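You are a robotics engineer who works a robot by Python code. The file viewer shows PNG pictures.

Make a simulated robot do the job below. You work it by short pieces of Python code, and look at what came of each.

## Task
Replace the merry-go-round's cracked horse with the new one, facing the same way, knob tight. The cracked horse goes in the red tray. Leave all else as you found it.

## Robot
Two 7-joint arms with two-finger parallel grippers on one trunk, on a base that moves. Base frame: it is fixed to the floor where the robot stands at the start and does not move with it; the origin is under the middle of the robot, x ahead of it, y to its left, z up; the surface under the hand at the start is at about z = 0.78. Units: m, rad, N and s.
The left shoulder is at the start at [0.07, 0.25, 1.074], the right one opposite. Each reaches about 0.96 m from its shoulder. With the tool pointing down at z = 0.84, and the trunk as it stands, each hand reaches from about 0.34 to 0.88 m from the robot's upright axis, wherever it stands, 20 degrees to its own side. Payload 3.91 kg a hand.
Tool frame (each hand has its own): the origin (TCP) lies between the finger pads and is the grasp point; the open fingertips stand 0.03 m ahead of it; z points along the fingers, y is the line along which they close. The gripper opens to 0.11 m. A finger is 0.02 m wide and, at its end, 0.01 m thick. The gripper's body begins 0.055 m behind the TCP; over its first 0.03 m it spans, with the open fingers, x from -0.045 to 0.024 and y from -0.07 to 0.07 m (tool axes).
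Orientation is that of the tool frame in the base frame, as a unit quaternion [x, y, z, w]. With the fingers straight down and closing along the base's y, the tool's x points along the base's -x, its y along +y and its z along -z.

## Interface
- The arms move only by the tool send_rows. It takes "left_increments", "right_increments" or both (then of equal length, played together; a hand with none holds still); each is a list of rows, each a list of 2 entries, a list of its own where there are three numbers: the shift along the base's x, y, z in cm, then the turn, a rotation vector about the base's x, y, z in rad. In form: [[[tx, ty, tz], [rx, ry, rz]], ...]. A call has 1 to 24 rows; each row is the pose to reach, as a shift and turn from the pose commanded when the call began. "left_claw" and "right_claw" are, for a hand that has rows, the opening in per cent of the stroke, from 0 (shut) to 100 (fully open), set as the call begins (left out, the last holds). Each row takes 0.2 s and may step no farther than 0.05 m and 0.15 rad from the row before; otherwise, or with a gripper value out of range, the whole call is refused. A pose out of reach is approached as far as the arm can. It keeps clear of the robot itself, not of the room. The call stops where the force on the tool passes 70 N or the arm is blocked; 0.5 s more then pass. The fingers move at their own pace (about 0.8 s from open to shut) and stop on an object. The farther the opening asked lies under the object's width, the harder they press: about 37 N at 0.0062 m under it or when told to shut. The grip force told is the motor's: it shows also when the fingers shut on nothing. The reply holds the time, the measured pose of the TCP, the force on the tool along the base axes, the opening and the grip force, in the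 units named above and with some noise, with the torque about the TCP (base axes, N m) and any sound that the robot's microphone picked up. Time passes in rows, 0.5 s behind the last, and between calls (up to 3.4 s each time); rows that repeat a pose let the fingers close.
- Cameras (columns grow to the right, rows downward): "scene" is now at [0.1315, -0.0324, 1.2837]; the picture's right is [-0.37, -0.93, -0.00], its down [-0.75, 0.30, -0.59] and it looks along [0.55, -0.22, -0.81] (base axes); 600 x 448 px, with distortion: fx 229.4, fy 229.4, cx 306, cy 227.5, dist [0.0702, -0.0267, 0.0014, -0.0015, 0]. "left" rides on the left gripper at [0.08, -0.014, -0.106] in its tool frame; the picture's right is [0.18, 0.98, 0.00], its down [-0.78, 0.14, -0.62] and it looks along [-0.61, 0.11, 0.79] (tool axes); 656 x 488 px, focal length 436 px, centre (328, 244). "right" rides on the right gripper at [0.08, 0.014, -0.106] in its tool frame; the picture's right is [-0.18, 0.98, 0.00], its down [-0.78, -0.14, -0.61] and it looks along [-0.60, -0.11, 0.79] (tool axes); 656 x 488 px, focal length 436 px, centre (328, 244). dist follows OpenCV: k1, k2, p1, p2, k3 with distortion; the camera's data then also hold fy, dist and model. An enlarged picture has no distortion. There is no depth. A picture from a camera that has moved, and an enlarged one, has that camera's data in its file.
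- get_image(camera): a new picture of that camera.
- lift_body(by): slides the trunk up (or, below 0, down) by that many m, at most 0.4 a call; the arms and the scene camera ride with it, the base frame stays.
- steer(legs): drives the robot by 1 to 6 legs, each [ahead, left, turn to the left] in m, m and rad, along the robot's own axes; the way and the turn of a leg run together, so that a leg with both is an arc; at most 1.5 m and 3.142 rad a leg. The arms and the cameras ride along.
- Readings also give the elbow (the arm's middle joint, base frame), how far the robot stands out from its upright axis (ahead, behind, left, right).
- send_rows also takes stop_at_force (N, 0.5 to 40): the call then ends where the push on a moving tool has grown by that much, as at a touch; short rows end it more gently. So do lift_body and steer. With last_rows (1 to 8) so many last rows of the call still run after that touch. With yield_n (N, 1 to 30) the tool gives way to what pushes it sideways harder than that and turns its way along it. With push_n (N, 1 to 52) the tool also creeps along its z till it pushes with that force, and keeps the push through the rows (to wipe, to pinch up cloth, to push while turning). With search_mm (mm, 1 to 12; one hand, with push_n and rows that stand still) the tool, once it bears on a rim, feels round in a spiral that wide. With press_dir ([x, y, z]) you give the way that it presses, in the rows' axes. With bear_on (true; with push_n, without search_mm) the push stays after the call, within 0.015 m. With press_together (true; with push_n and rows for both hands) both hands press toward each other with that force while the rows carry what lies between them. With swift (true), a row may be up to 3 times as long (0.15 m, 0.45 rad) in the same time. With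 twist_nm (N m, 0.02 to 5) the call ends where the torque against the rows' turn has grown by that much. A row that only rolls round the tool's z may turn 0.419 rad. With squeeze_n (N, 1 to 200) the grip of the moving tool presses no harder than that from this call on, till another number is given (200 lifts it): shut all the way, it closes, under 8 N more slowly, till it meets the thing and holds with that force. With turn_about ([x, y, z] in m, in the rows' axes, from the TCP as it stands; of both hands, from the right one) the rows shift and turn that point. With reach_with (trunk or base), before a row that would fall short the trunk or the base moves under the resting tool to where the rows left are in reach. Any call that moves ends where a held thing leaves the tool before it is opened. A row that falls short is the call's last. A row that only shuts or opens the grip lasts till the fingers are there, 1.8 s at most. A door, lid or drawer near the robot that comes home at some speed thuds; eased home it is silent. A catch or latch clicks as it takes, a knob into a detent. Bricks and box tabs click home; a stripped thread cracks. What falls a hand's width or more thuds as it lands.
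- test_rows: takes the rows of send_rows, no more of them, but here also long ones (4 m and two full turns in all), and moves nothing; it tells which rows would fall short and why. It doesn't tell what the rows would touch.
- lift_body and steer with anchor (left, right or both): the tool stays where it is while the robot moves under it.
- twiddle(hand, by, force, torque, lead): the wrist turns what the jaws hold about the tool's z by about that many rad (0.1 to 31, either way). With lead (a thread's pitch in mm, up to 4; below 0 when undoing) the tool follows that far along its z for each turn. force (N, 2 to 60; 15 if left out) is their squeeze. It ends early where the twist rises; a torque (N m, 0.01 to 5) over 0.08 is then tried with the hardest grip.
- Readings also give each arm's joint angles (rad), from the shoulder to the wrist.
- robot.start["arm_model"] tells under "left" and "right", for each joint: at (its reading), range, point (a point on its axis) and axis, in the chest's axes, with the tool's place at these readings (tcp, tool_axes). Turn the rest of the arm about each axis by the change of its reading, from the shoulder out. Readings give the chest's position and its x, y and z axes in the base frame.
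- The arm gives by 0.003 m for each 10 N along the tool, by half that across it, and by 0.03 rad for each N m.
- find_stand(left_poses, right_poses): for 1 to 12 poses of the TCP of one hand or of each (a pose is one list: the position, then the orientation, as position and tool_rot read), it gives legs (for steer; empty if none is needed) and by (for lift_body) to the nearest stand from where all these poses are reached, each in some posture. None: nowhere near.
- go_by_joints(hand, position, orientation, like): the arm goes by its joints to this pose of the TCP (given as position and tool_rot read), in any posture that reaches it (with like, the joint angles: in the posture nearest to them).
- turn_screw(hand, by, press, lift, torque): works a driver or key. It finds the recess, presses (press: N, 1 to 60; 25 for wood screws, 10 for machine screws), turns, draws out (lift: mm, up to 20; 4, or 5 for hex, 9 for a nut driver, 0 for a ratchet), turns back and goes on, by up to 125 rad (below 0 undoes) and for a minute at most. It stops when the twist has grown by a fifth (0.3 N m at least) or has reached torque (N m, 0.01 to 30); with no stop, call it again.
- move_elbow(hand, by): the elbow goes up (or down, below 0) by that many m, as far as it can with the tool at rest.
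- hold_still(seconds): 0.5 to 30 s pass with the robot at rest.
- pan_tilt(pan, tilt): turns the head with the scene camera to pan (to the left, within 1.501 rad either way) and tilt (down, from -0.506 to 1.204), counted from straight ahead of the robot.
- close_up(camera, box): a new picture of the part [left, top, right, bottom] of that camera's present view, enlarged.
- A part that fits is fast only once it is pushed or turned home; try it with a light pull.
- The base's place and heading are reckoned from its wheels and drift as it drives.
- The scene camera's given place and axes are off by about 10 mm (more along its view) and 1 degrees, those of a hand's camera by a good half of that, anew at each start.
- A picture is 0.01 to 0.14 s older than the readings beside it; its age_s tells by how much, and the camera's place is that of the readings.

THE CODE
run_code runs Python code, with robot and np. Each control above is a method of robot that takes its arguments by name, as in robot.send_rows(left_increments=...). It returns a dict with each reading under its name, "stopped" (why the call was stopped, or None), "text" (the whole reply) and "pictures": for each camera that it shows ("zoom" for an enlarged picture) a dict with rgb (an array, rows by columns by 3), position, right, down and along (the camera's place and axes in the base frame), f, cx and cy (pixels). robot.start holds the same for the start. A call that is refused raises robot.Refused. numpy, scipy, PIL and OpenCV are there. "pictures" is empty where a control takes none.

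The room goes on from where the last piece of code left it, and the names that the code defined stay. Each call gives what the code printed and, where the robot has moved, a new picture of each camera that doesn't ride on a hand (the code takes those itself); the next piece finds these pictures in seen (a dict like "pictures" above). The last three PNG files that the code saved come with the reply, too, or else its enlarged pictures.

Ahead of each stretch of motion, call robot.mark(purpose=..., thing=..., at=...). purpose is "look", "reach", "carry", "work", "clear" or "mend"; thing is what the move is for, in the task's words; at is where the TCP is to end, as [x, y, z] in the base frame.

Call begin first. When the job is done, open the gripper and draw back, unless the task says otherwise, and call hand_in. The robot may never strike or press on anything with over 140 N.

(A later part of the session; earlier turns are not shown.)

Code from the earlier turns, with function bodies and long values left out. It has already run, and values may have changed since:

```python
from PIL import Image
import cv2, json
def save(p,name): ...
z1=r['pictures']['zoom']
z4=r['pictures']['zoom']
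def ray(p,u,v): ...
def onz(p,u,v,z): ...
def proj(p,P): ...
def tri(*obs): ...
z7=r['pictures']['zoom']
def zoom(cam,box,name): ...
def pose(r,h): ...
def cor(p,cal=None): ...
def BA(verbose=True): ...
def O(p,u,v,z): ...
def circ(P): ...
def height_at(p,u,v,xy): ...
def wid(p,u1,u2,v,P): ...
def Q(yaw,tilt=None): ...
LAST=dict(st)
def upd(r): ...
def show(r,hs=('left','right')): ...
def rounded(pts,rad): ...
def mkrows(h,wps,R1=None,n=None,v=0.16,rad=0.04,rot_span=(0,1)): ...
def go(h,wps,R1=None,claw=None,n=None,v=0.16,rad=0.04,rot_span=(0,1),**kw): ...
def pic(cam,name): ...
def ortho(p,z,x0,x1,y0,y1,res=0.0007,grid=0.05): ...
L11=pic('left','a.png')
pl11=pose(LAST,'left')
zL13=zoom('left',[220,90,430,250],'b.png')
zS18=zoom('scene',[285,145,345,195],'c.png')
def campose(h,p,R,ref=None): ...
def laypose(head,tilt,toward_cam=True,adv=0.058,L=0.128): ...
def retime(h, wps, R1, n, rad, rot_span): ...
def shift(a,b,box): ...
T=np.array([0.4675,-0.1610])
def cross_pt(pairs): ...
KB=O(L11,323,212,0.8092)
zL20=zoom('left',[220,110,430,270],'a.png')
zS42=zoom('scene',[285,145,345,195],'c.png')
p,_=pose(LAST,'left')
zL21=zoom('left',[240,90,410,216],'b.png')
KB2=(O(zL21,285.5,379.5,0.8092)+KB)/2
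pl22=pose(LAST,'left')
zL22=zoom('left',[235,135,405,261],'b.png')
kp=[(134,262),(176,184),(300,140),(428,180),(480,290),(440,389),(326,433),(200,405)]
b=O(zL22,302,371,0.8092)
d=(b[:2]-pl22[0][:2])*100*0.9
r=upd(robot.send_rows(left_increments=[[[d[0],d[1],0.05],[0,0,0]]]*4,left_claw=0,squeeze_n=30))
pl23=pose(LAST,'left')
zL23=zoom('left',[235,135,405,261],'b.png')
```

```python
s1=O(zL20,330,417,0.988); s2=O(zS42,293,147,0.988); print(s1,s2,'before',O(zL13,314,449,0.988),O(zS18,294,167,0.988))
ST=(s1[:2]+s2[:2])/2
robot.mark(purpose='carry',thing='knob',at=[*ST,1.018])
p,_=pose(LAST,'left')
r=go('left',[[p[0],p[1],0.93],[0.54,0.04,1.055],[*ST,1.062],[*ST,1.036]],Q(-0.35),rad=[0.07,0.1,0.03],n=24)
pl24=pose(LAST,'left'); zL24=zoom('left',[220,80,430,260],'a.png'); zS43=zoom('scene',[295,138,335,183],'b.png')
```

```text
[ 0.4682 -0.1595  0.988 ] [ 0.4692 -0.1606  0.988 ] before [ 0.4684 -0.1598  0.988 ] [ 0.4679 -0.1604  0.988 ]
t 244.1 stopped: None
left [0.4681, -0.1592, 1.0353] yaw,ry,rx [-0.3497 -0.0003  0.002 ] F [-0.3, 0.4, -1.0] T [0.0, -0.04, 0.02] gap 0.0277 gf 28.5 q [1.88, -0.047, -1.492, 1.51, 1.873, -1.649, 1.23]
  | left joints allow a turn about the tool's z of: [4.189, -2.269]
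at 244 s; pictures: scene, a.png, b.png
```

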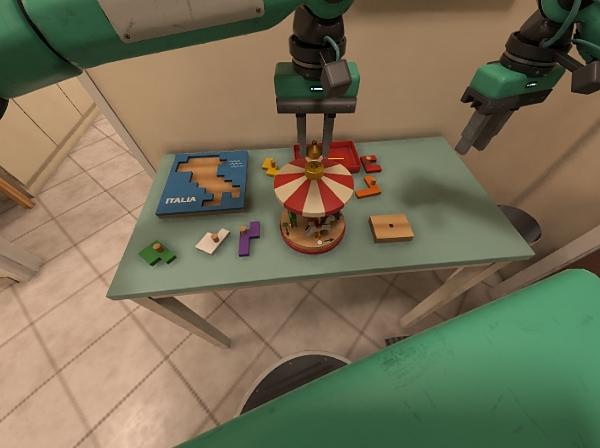

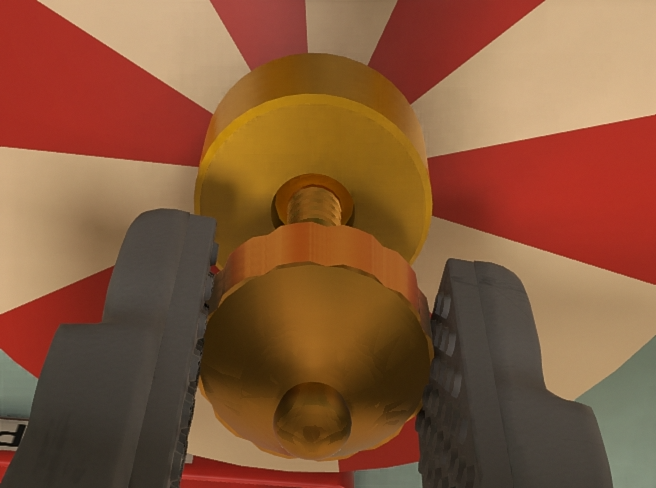

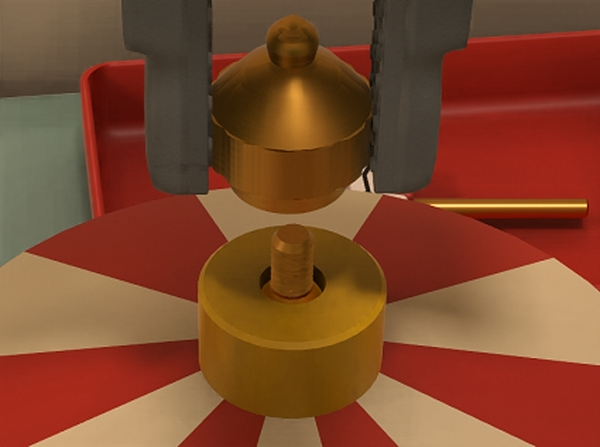

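```python
zk=pl24[0][2]-(pl23[0][2]-0.7968)
kp=[(200,355),(232,290),(312,263),(398,289),(432,350),(405,428),(322,460),(243,438)]
for z in (zk-0.002,zk,zk+0.002): print('knob',z,circ([O(zL24,u,v,z) for u,v in kp])[:2])
cp=[(195,200),(222,130),(310,93),(400,128),(432,205),(418,256)]
for z in (0.974,0.976): print('collar',z,circ([O(zL24,u,v,z) for u,v in cp])[:2])
print('mast',circ([O(zL24,u,v,0.974) for u,v in [(276,205),(288,182),(314,173),(342,185),(352,205)]])[:2])
print('ball',O(zL24,312,419,zk+0.012),O(zS43,292.5,42,zk+0.012),tri((cor(zL24),312,419),(cor(zS43),292.5,42)))
print('scene stud',O(zS43,293,234,0.988),'knob ring',O(zS43,292,110,zk),'collar',O(zS43,292,283,0.976))
```

```text
knob 1.0145000000000002 (array([ 0.4721, -0.1592]), np.float64(0.014650350782741036))
knob 1.0165000000000002 (array([ 0.4708, -0.1589]), np.float64(0.014411937259792066))
knob 1.0185000000000002 (array([ 0.4695, -0.1586]), np.float64(0.014173523736864624))
collar 0.974 (array([ 0.4702, -0.16  ]), np.float64(0.017894213593282287))
collar 0.976 (array([ 0.4692, -0.1598]), np.float64(0.01767518836969261))
mast (array([ 0.4702, -0.1599]), np.float64(0.00574484462249375))
ball [ 0.4699 -0.1591  1.0285] [ 0.4698 -0.1598  1.0285] (array([ 0.4692, -0.1592,  1.0292]), [0.0003, 0.0003])
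scene stud [ 0.4691 -0.1608  0.988 ] knob ring [ 0.4676 -0.1592  1.0165] collar [ 0.4696 -0.1611  0.976 ]
at 244 s; pictures: none, as the robot has not moved
```

```python
dx,dy=-0.03,-0.08
zs=(-0.15,-0.45,-0.8,-1.05,-1.25,-1.42,-1.58,-1.74,-1.9,-2.05,-2.2,-2.35)
rows=[[[dx,dy,z],[0,0,0]] for z in zs]
r=upd(robot.send_rows(left_increments=rows,stop_at_force=3)); show(r,('left',))
pl25=pose(LAST,'left'); zL25=zoom('left',[220,80,430,260],'a.png'); zS44=zoom('scene',[295,138,335,183],'b.png')
```

```text
t 246.1 stopped: stopped in row 7 (left hand): the force on the tool changed by as much as was asked; the commanded pose now lies on the row's line, as far along as the tool got
left [0.468, -0.1607, 1.0242] yaw,ry,rx [-0.3497 -0.0003  0.002 ] F [-0.2, 0.7, -0.3] T [0.07, -0.01, 0.0] gap 0.0277 gf 29.0 q [1.862, -0.049, -1.503, 1.518, 1.857, -1.637, 1.236]
  | left joints allow a turn about the tool's z of: [4.189, -2.269]
  | stopped in row 7 (left hand): the force on the tool changed by as much as was asked; the commanded pose now lies on the row's line, as far along as the tool got
at 246 s; pictures: scene, a.png, b.png
```

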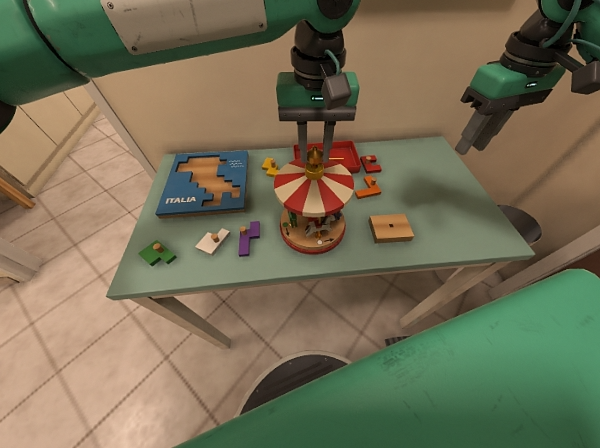

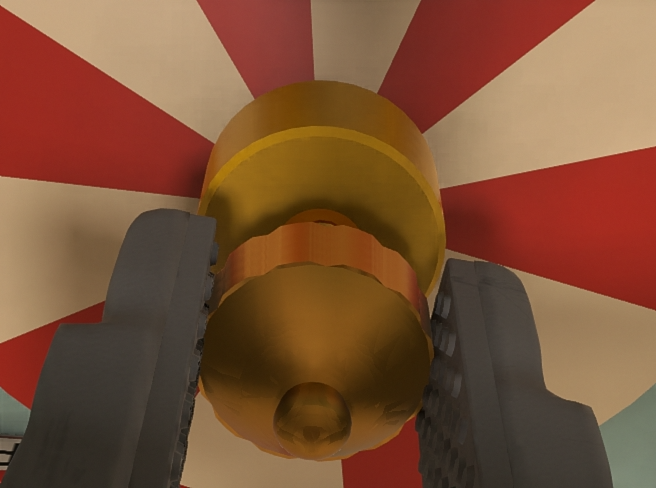

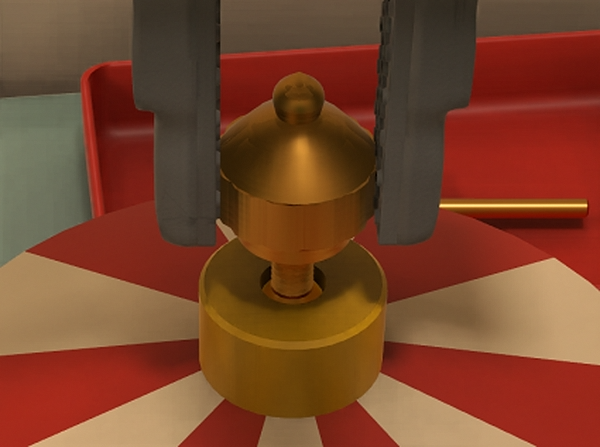

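```python
robot.mark(purpose='work',thing='knob',at=[0.468,-0.160,1.017])
r=upd(robot.send_rows(left_increments=[[[0,0,0],[0,0,0]]]*2,push_n=5,search_mm=2.5)); show(r,('left',))
pl26=pose(LAST,'left'); zL26=zoom('left',[220,80,430,260],'a.png'); zS45=zoom('scene',[295,138,335,183],'b.png')
```

```text
t 250.0 stopped: stopped in row 2 (left hand): it sank and bears again, or is held from two sides; the commanded pose is now the measured one
left [0.4657, -0.1597, 1.0162] yaw,ry,rx [-0.3497  0.002   0.0003] F [-1.8, -1.0, 0.2] T [-0.02, 0.04, 0.03] gap 0.0277 gf 28.5 q [1.85, -0.045, -1.504, 1.534, 1.847, -1.63, 1.244]
  | left joints allow a turn about the tool's z of: [4.189, -2.269]
  | the left tool went since the first touch: [-0.0018, 0.0008, -0.0065]
  | stopped in row 2 (left hand): it sank and bears again, or is held from two sides; the commanded pose is now the measured one
at 250 s; pictures: scene, a.png, b.png
```

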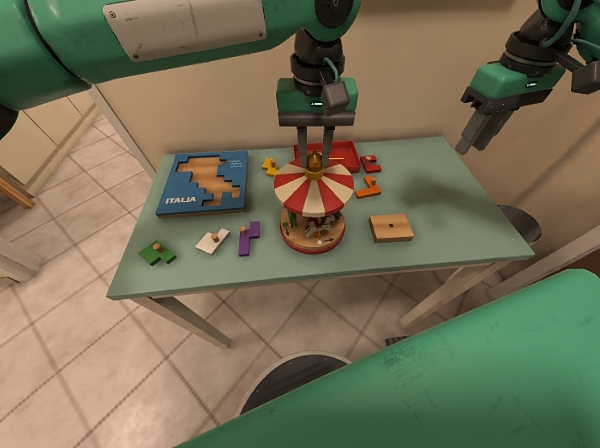

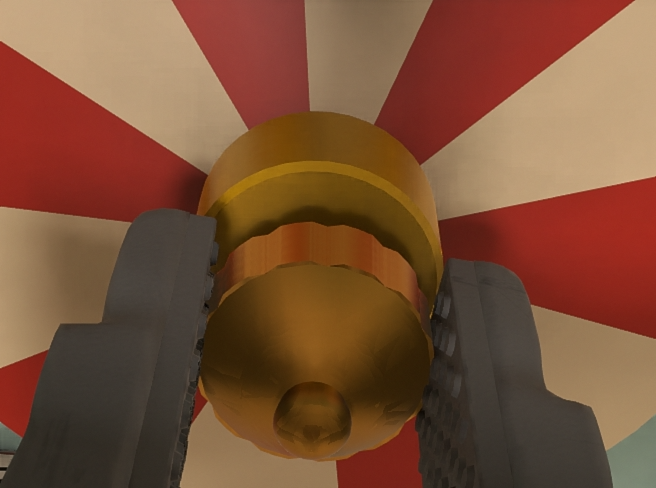

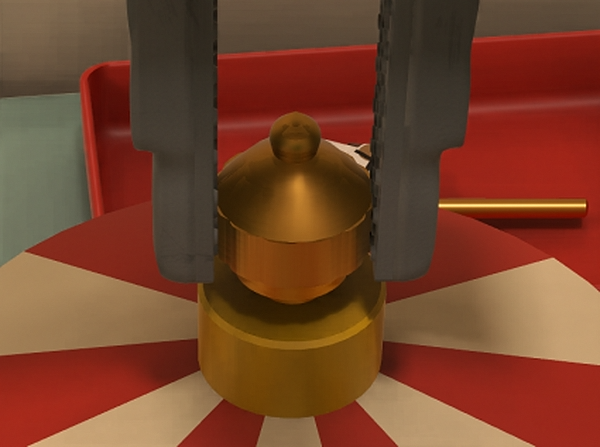

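```python
robot.mark(purpose='work',thing='knob',at=[0.467,-0.160,1.011])
r=upd(robot.twiddle(hand='left',by=12.6,force=20,lead=1.25)); show(r,('left',))
pl27=pose(LAST,'left'); zL27=zoom('left',[220,80,430,260],'a.png'); zS46=zoom('scene',[295,138,335,183],'b.png'); zS47=zoom('scene',[260,135,370,265],'c.png')
```

```text
t 275.2 stopped: None
left [0.4717, -0.1601, 1.0153] yaw,ry,rx [ 2.7574  0.0067 -0.0028] F [-0.1, 0.2, 0.5] T [0.0, -0.02, 0.01] gap 0.0441 gf 0.1 q [1.531, -0.12, -1.166, 1.524, 1.508, -1.972, -1.904]
  | fingers rolled: 12.601
  | strokes: 5
at 275 s; pictures: scene, a.png, b.png, c.png
```

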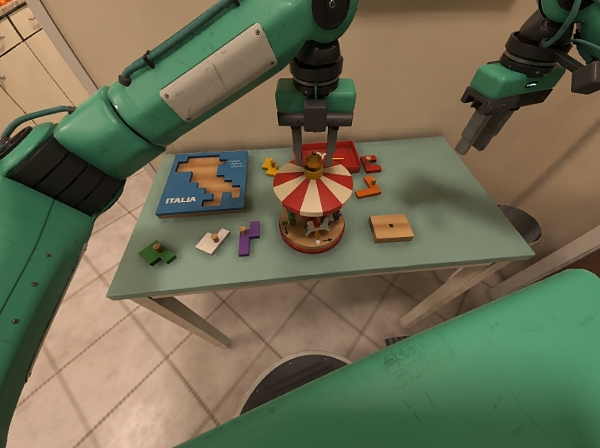

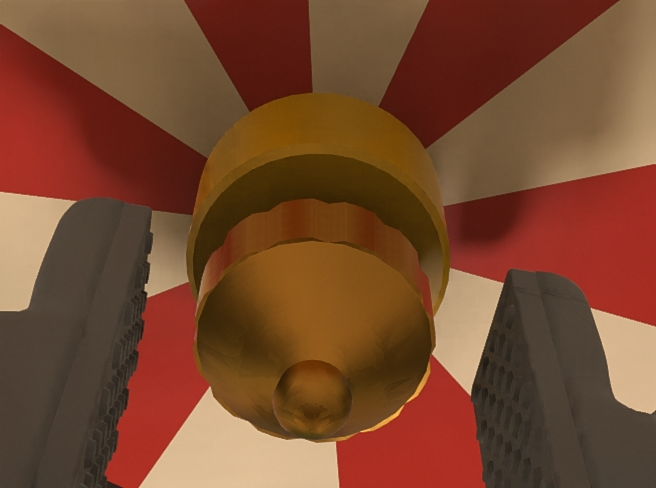

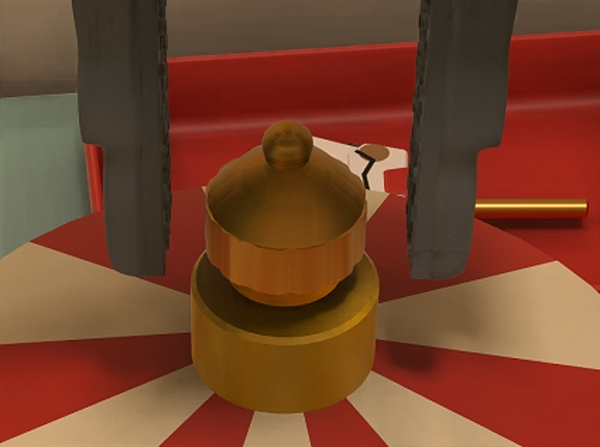

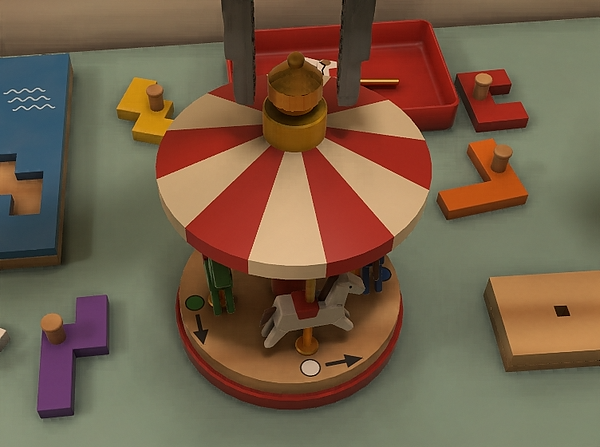

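```python
print(z4['f'],zS45['f'],zS46['f'])
robot.mark(purpose='work',thing='knob',at=[0.470,-0.160,1.012])
r=upd(robot.twiddle(hand='left',by=13.0,force=20,lead=1.25)); show(r,('left',))
pl28=pose(LAST,'left'); zL28=zoom('left',[220,80,430,260],'a.png'); zS48=zoom('scene',[295,138,335,183],'b.png'); zS49=zoom('scene',[260,135,370,265],'c.png')
```

```text
2306.6 2311.0 2311.0
t 310.7 stopped: None
left [0.471, -0.1592, 1.0122] yaw,ry,rx [-2.9251  0.0064  0.0033] F [0.4, 0.1, -0.5] T [0.01, 0.0, 0.01] gap 0.0437 gf 0.1 q [1.503, -0.129, -1.143, 1.524, 1.478, -2.002, -1.307]
  | fingers rolled: 13.003
  | strokes: 5
at 311 s; pictures: scene, a.png, b.png, c.png
```

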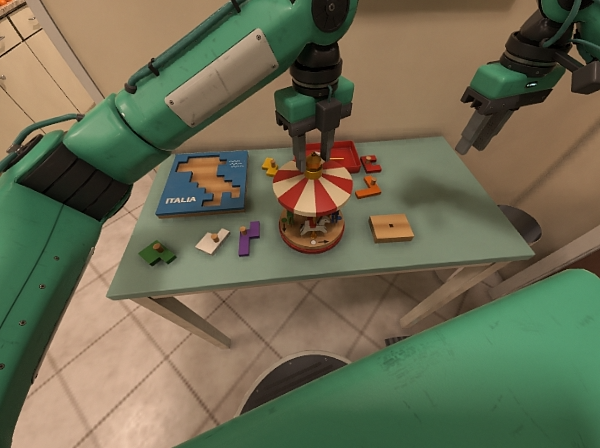

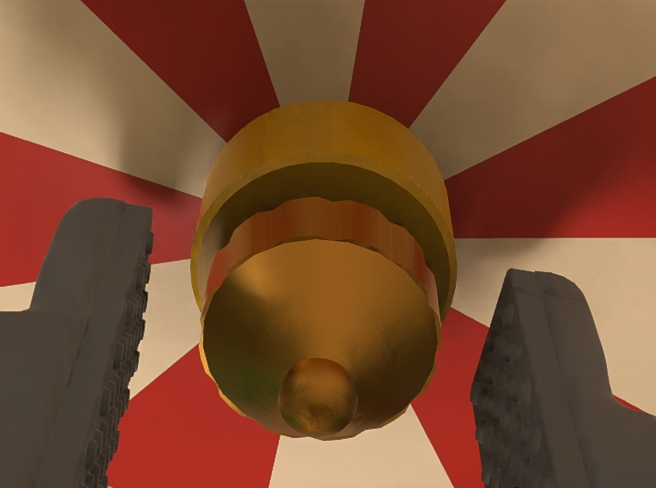

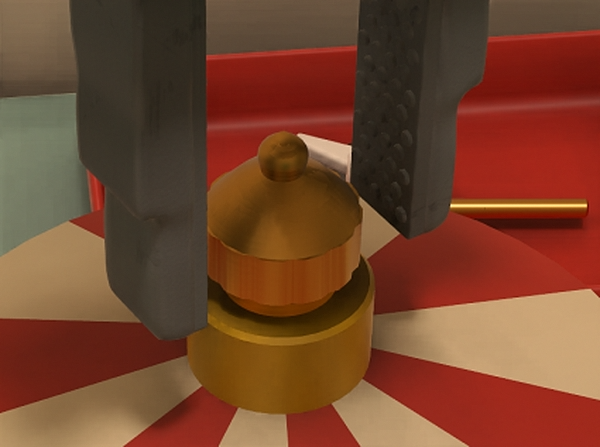

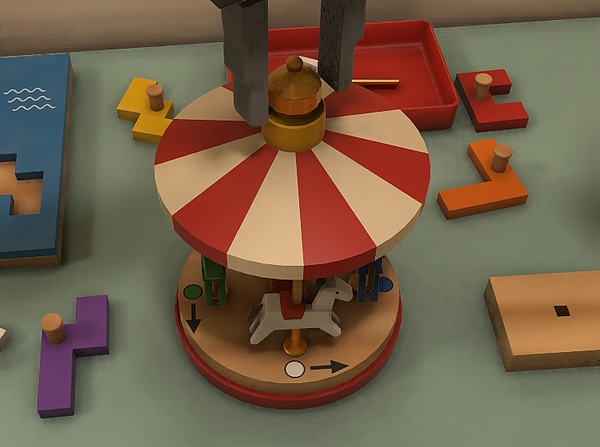

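```python
def deck(name='c.png'):
    z=zoom('scene',[275,200,355,260],name); im=z['rgb'].astype(int)
    m=((im.min(2)>120)&(im[...,0]-im[...,2]<75)).astype(np.uint8); m[:285]=0; m[390:]=0
    n,lab,stt,cen=cv2.connectedComponentsWithStats(m); i=1+np.argmax(stt[1:,4]); return O(z,*cen[i],0.809),stt[i,4]
d0,a0=deck(); print(d0,a0)
robot.mark(purpose='work',thing='knob',at=[0.471,-0.159,1.011])
for k in range(3):
    rows=([[[0,0,-0.08],[0,0,0]]]*2 if k==0 else [])+[[[0,0,-0.08 if k==0 else 0],[0,0,-a]] for a in (0.08,0.18,0.29,0.40,0.50)]
    r=upd(robot.send_rows(left_increments=rows,left_claw=0,squeeze_n=200,twist_nm=0.1)); show(r,('left',))
    d1,a1=deck(); print(d1,a1,np.linalg.norm(d1-d0))
    if r['stopped'] or np.linalg.norm(d1-d0)>0.004 or r['left_torque'][2]>0.08: break
zS50=zoom('scene',[295,138,335,183],'b.png'); zS51=zoom('scene',[260,135,370,265],'c.png')
```

```text
[ 0.4063 -0.1382  0.809 ] 982
t 312.3 stopped: stopped in row 5 (left hand): the torque grew by the amount asked; the commanded pose is now the measured one
left [0.4715, -0.1601, 1.0114] yaw,ry,rx [-3.0155  0.0122  0.0032] F [2.3, -1.3, 1.2] T [0.07, -0.06, -0.15] gap 0.0276 gf 36.9 q [1.569, -0.099, -1.223, 1.522, 1.559, -1.918, -1.395]
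  | left joints allow a turn about the tool's z of: [1.571, -4.363]
  | stopped in row 5 (left hand): the torque grew by the amount asked; the commanded pose is now the measured one
[ 0.4051 -0.1409  0.809 ] 975 0.0030288766882059517
at 312 s; pictures: scene, b.png, c.png
```

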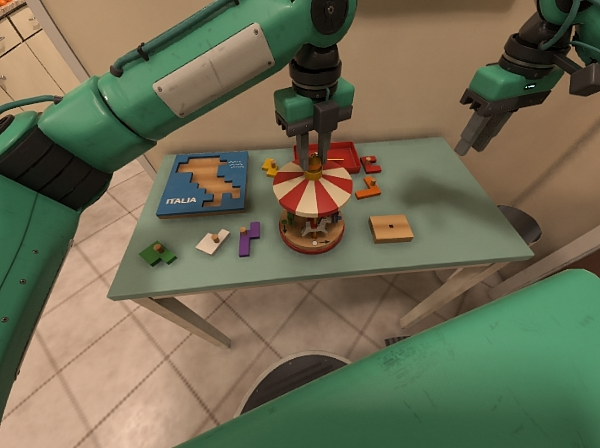

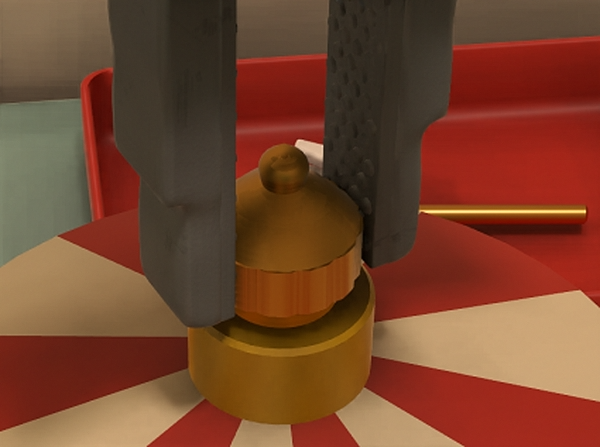

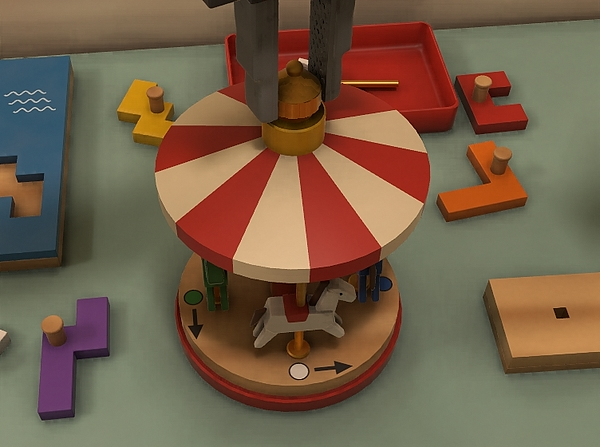

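```python
robot.mark(purpose='work',thing='knob',at=[0.4715,-0.160,1.011])
rows=[[[0,0,0],[0,0,-0.011*i]] for i in range(1,17)]
r=upd(robot.send_rows(left_increments=rows,push_n=8,twist_nm=0.45)); show(r,('left',))
d2,a2=deck(); print(d2,a2,d2-d1)
zS52=zoom('scene',[295,138,335,183],'b.png'); zS53=zoom('scene',[260,135,370,265],'c.png')
```

```text
t 317.7 stopped: stopped in row 16 (left hand): the torque grew by the amount asked; the commanded pose is now the measured one
left [0.4712, -0.1603, 1.0112] yaw,ry,rx [3.1216 0.004  0.004 ] F [-1.7, 0.9, 0.1] T [-0.12, 0.02, 0.01] gap 0.0275 gf 37.2 q [1.571, -0.101, -1.223, 1.524, 1.553, -1.92, -1.539]
  | left joints allow a turn about the tool's z of: [1.396, -4.538]
  | stopped in row 16 (left hand): the torque grew by the amount asked; the commanded pose is now the measured one
[ 0.4052 -0.1411  0.809 ] 974 [ 0.0001 -0.0001  0.    ]
at 318 s; pictures: scene, b.png, c.png
```

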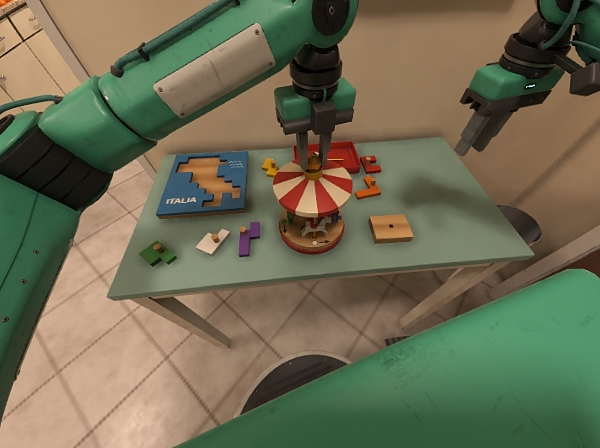

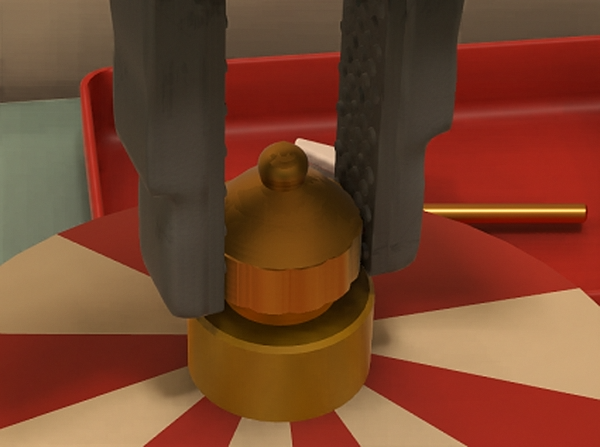

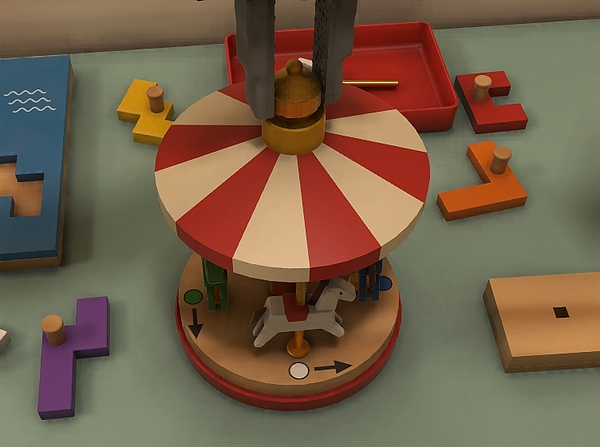

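```python
END=[0.52,0.06,1.07]
robot.mark(purpose='clear',thing='knob',at=END)
r=upd(robot.send_rows(left_increments=[[[0,0,0],[0,0,0]]],left_claw=55))
p,R=pose(LAST,'left')
rows=mkrows('left',[[p[0],p[1],1.075],END],None,n=13,rad=0.025); print(robot.test_rows(left_increments=rows)['text'])
r=upd(robot.send_rows(left_increments=rows,left_claw=100)); show(r)
zE1=zoom('scene',[260,135,370,265],'a.png'); zE2=zoom('scene',[295,145,335,190],'b.png'); zE3=zoom('scene',[100,110,540,310],'c.png')
Image.fromarray(np.concatenate([z1['rgb'],zE1['rgb']],1)).save('a.png')
Image.fromarray(np.concatenate([z4['rgb'],zE2['rgb']],1)).save('b.png')
Image.fromarray(np.concatenate([z7['rgb'],zE3['rgb']],1)).save('c.png')
```

```text
every row is in reach
t 321.2 stopped: None
left [0.5217, 0.0608, 1.0712] yaw,ry,rx [3.1216 0.0059 0.0061] F [-0.1, 0.2, -0.7] T [0.0, -0.03, -0.02] gap 0.1101 gf 0.0 q [1.876, 0.461, -1.45, 1.759, 1.895, -1.77, -1.813]
right [0.3858, -0.4301, 1.0275] yaw,ry,rx [-0.05    0.004   0.0001] F [0.6, 0.3, -0.2] T [-0.01, 0.02, 0.02] gap 0.0268 gf 0.1 q [1.585, 1.501, -1.127, 2.189, -1.292, 1.939, -2.349]
  | left joints allow a turn about the tool's z of: [1.222, -5.411]
at 321 s; pictures: scene, a.png, b.png, c.png
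```

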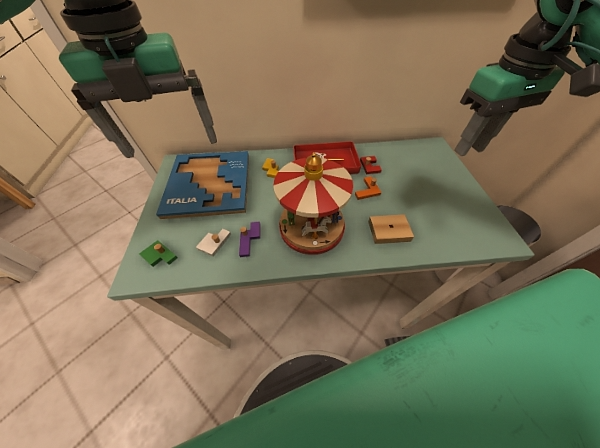

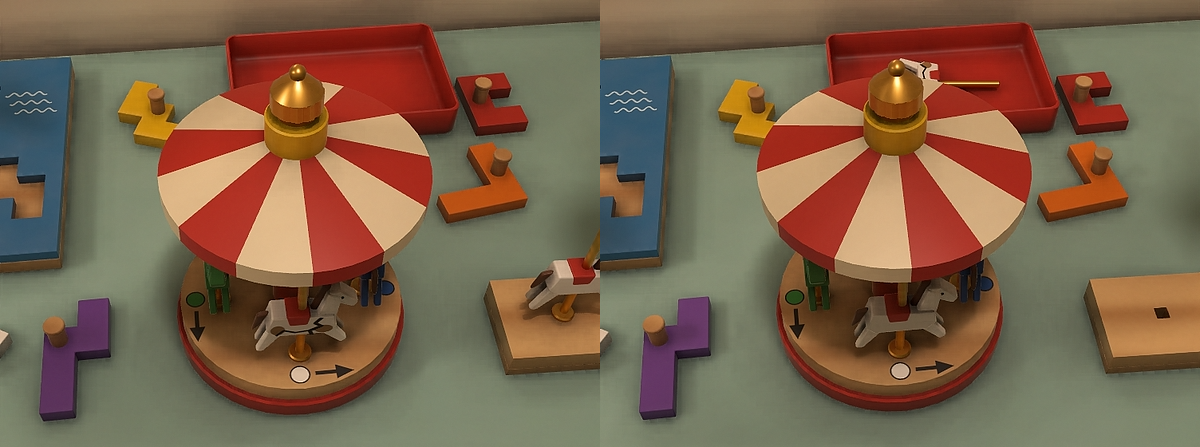

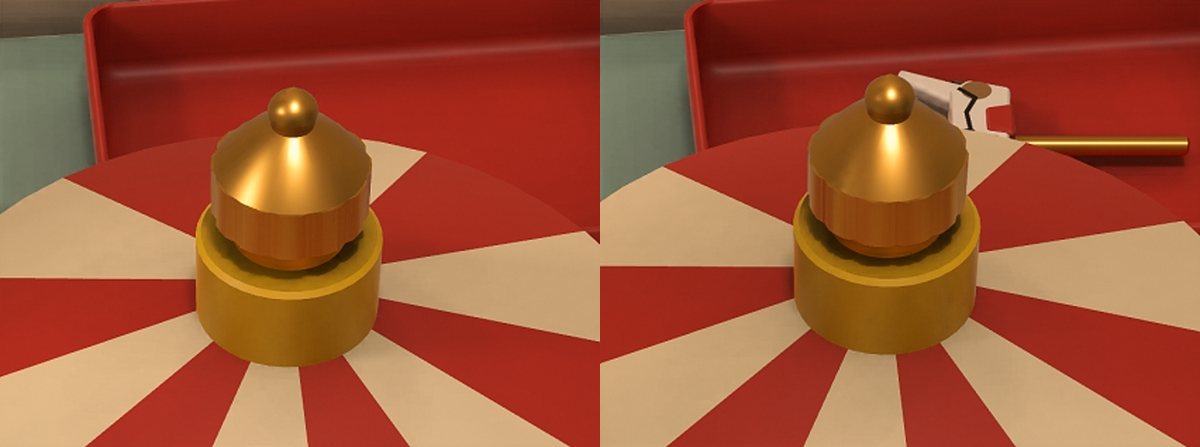

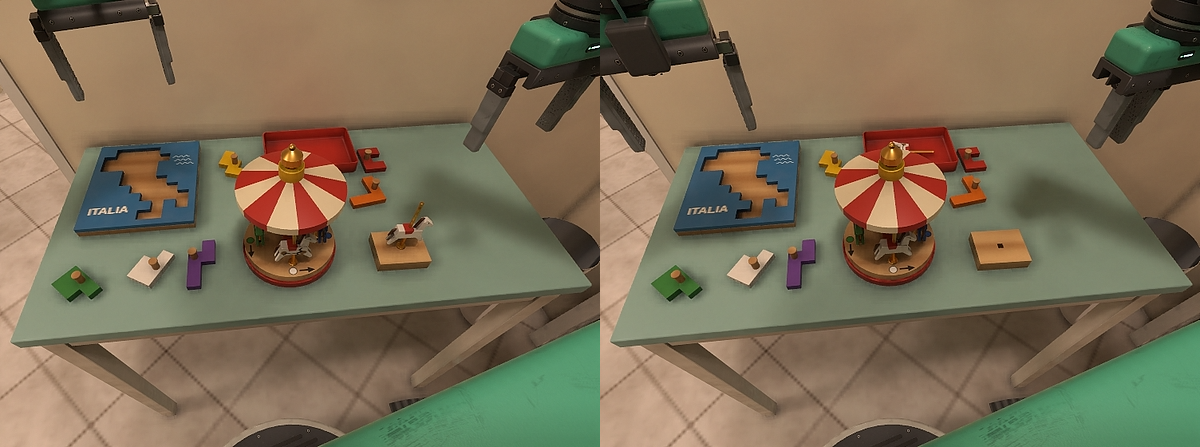

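Request:
hand_in()

```text
Handed in.
```

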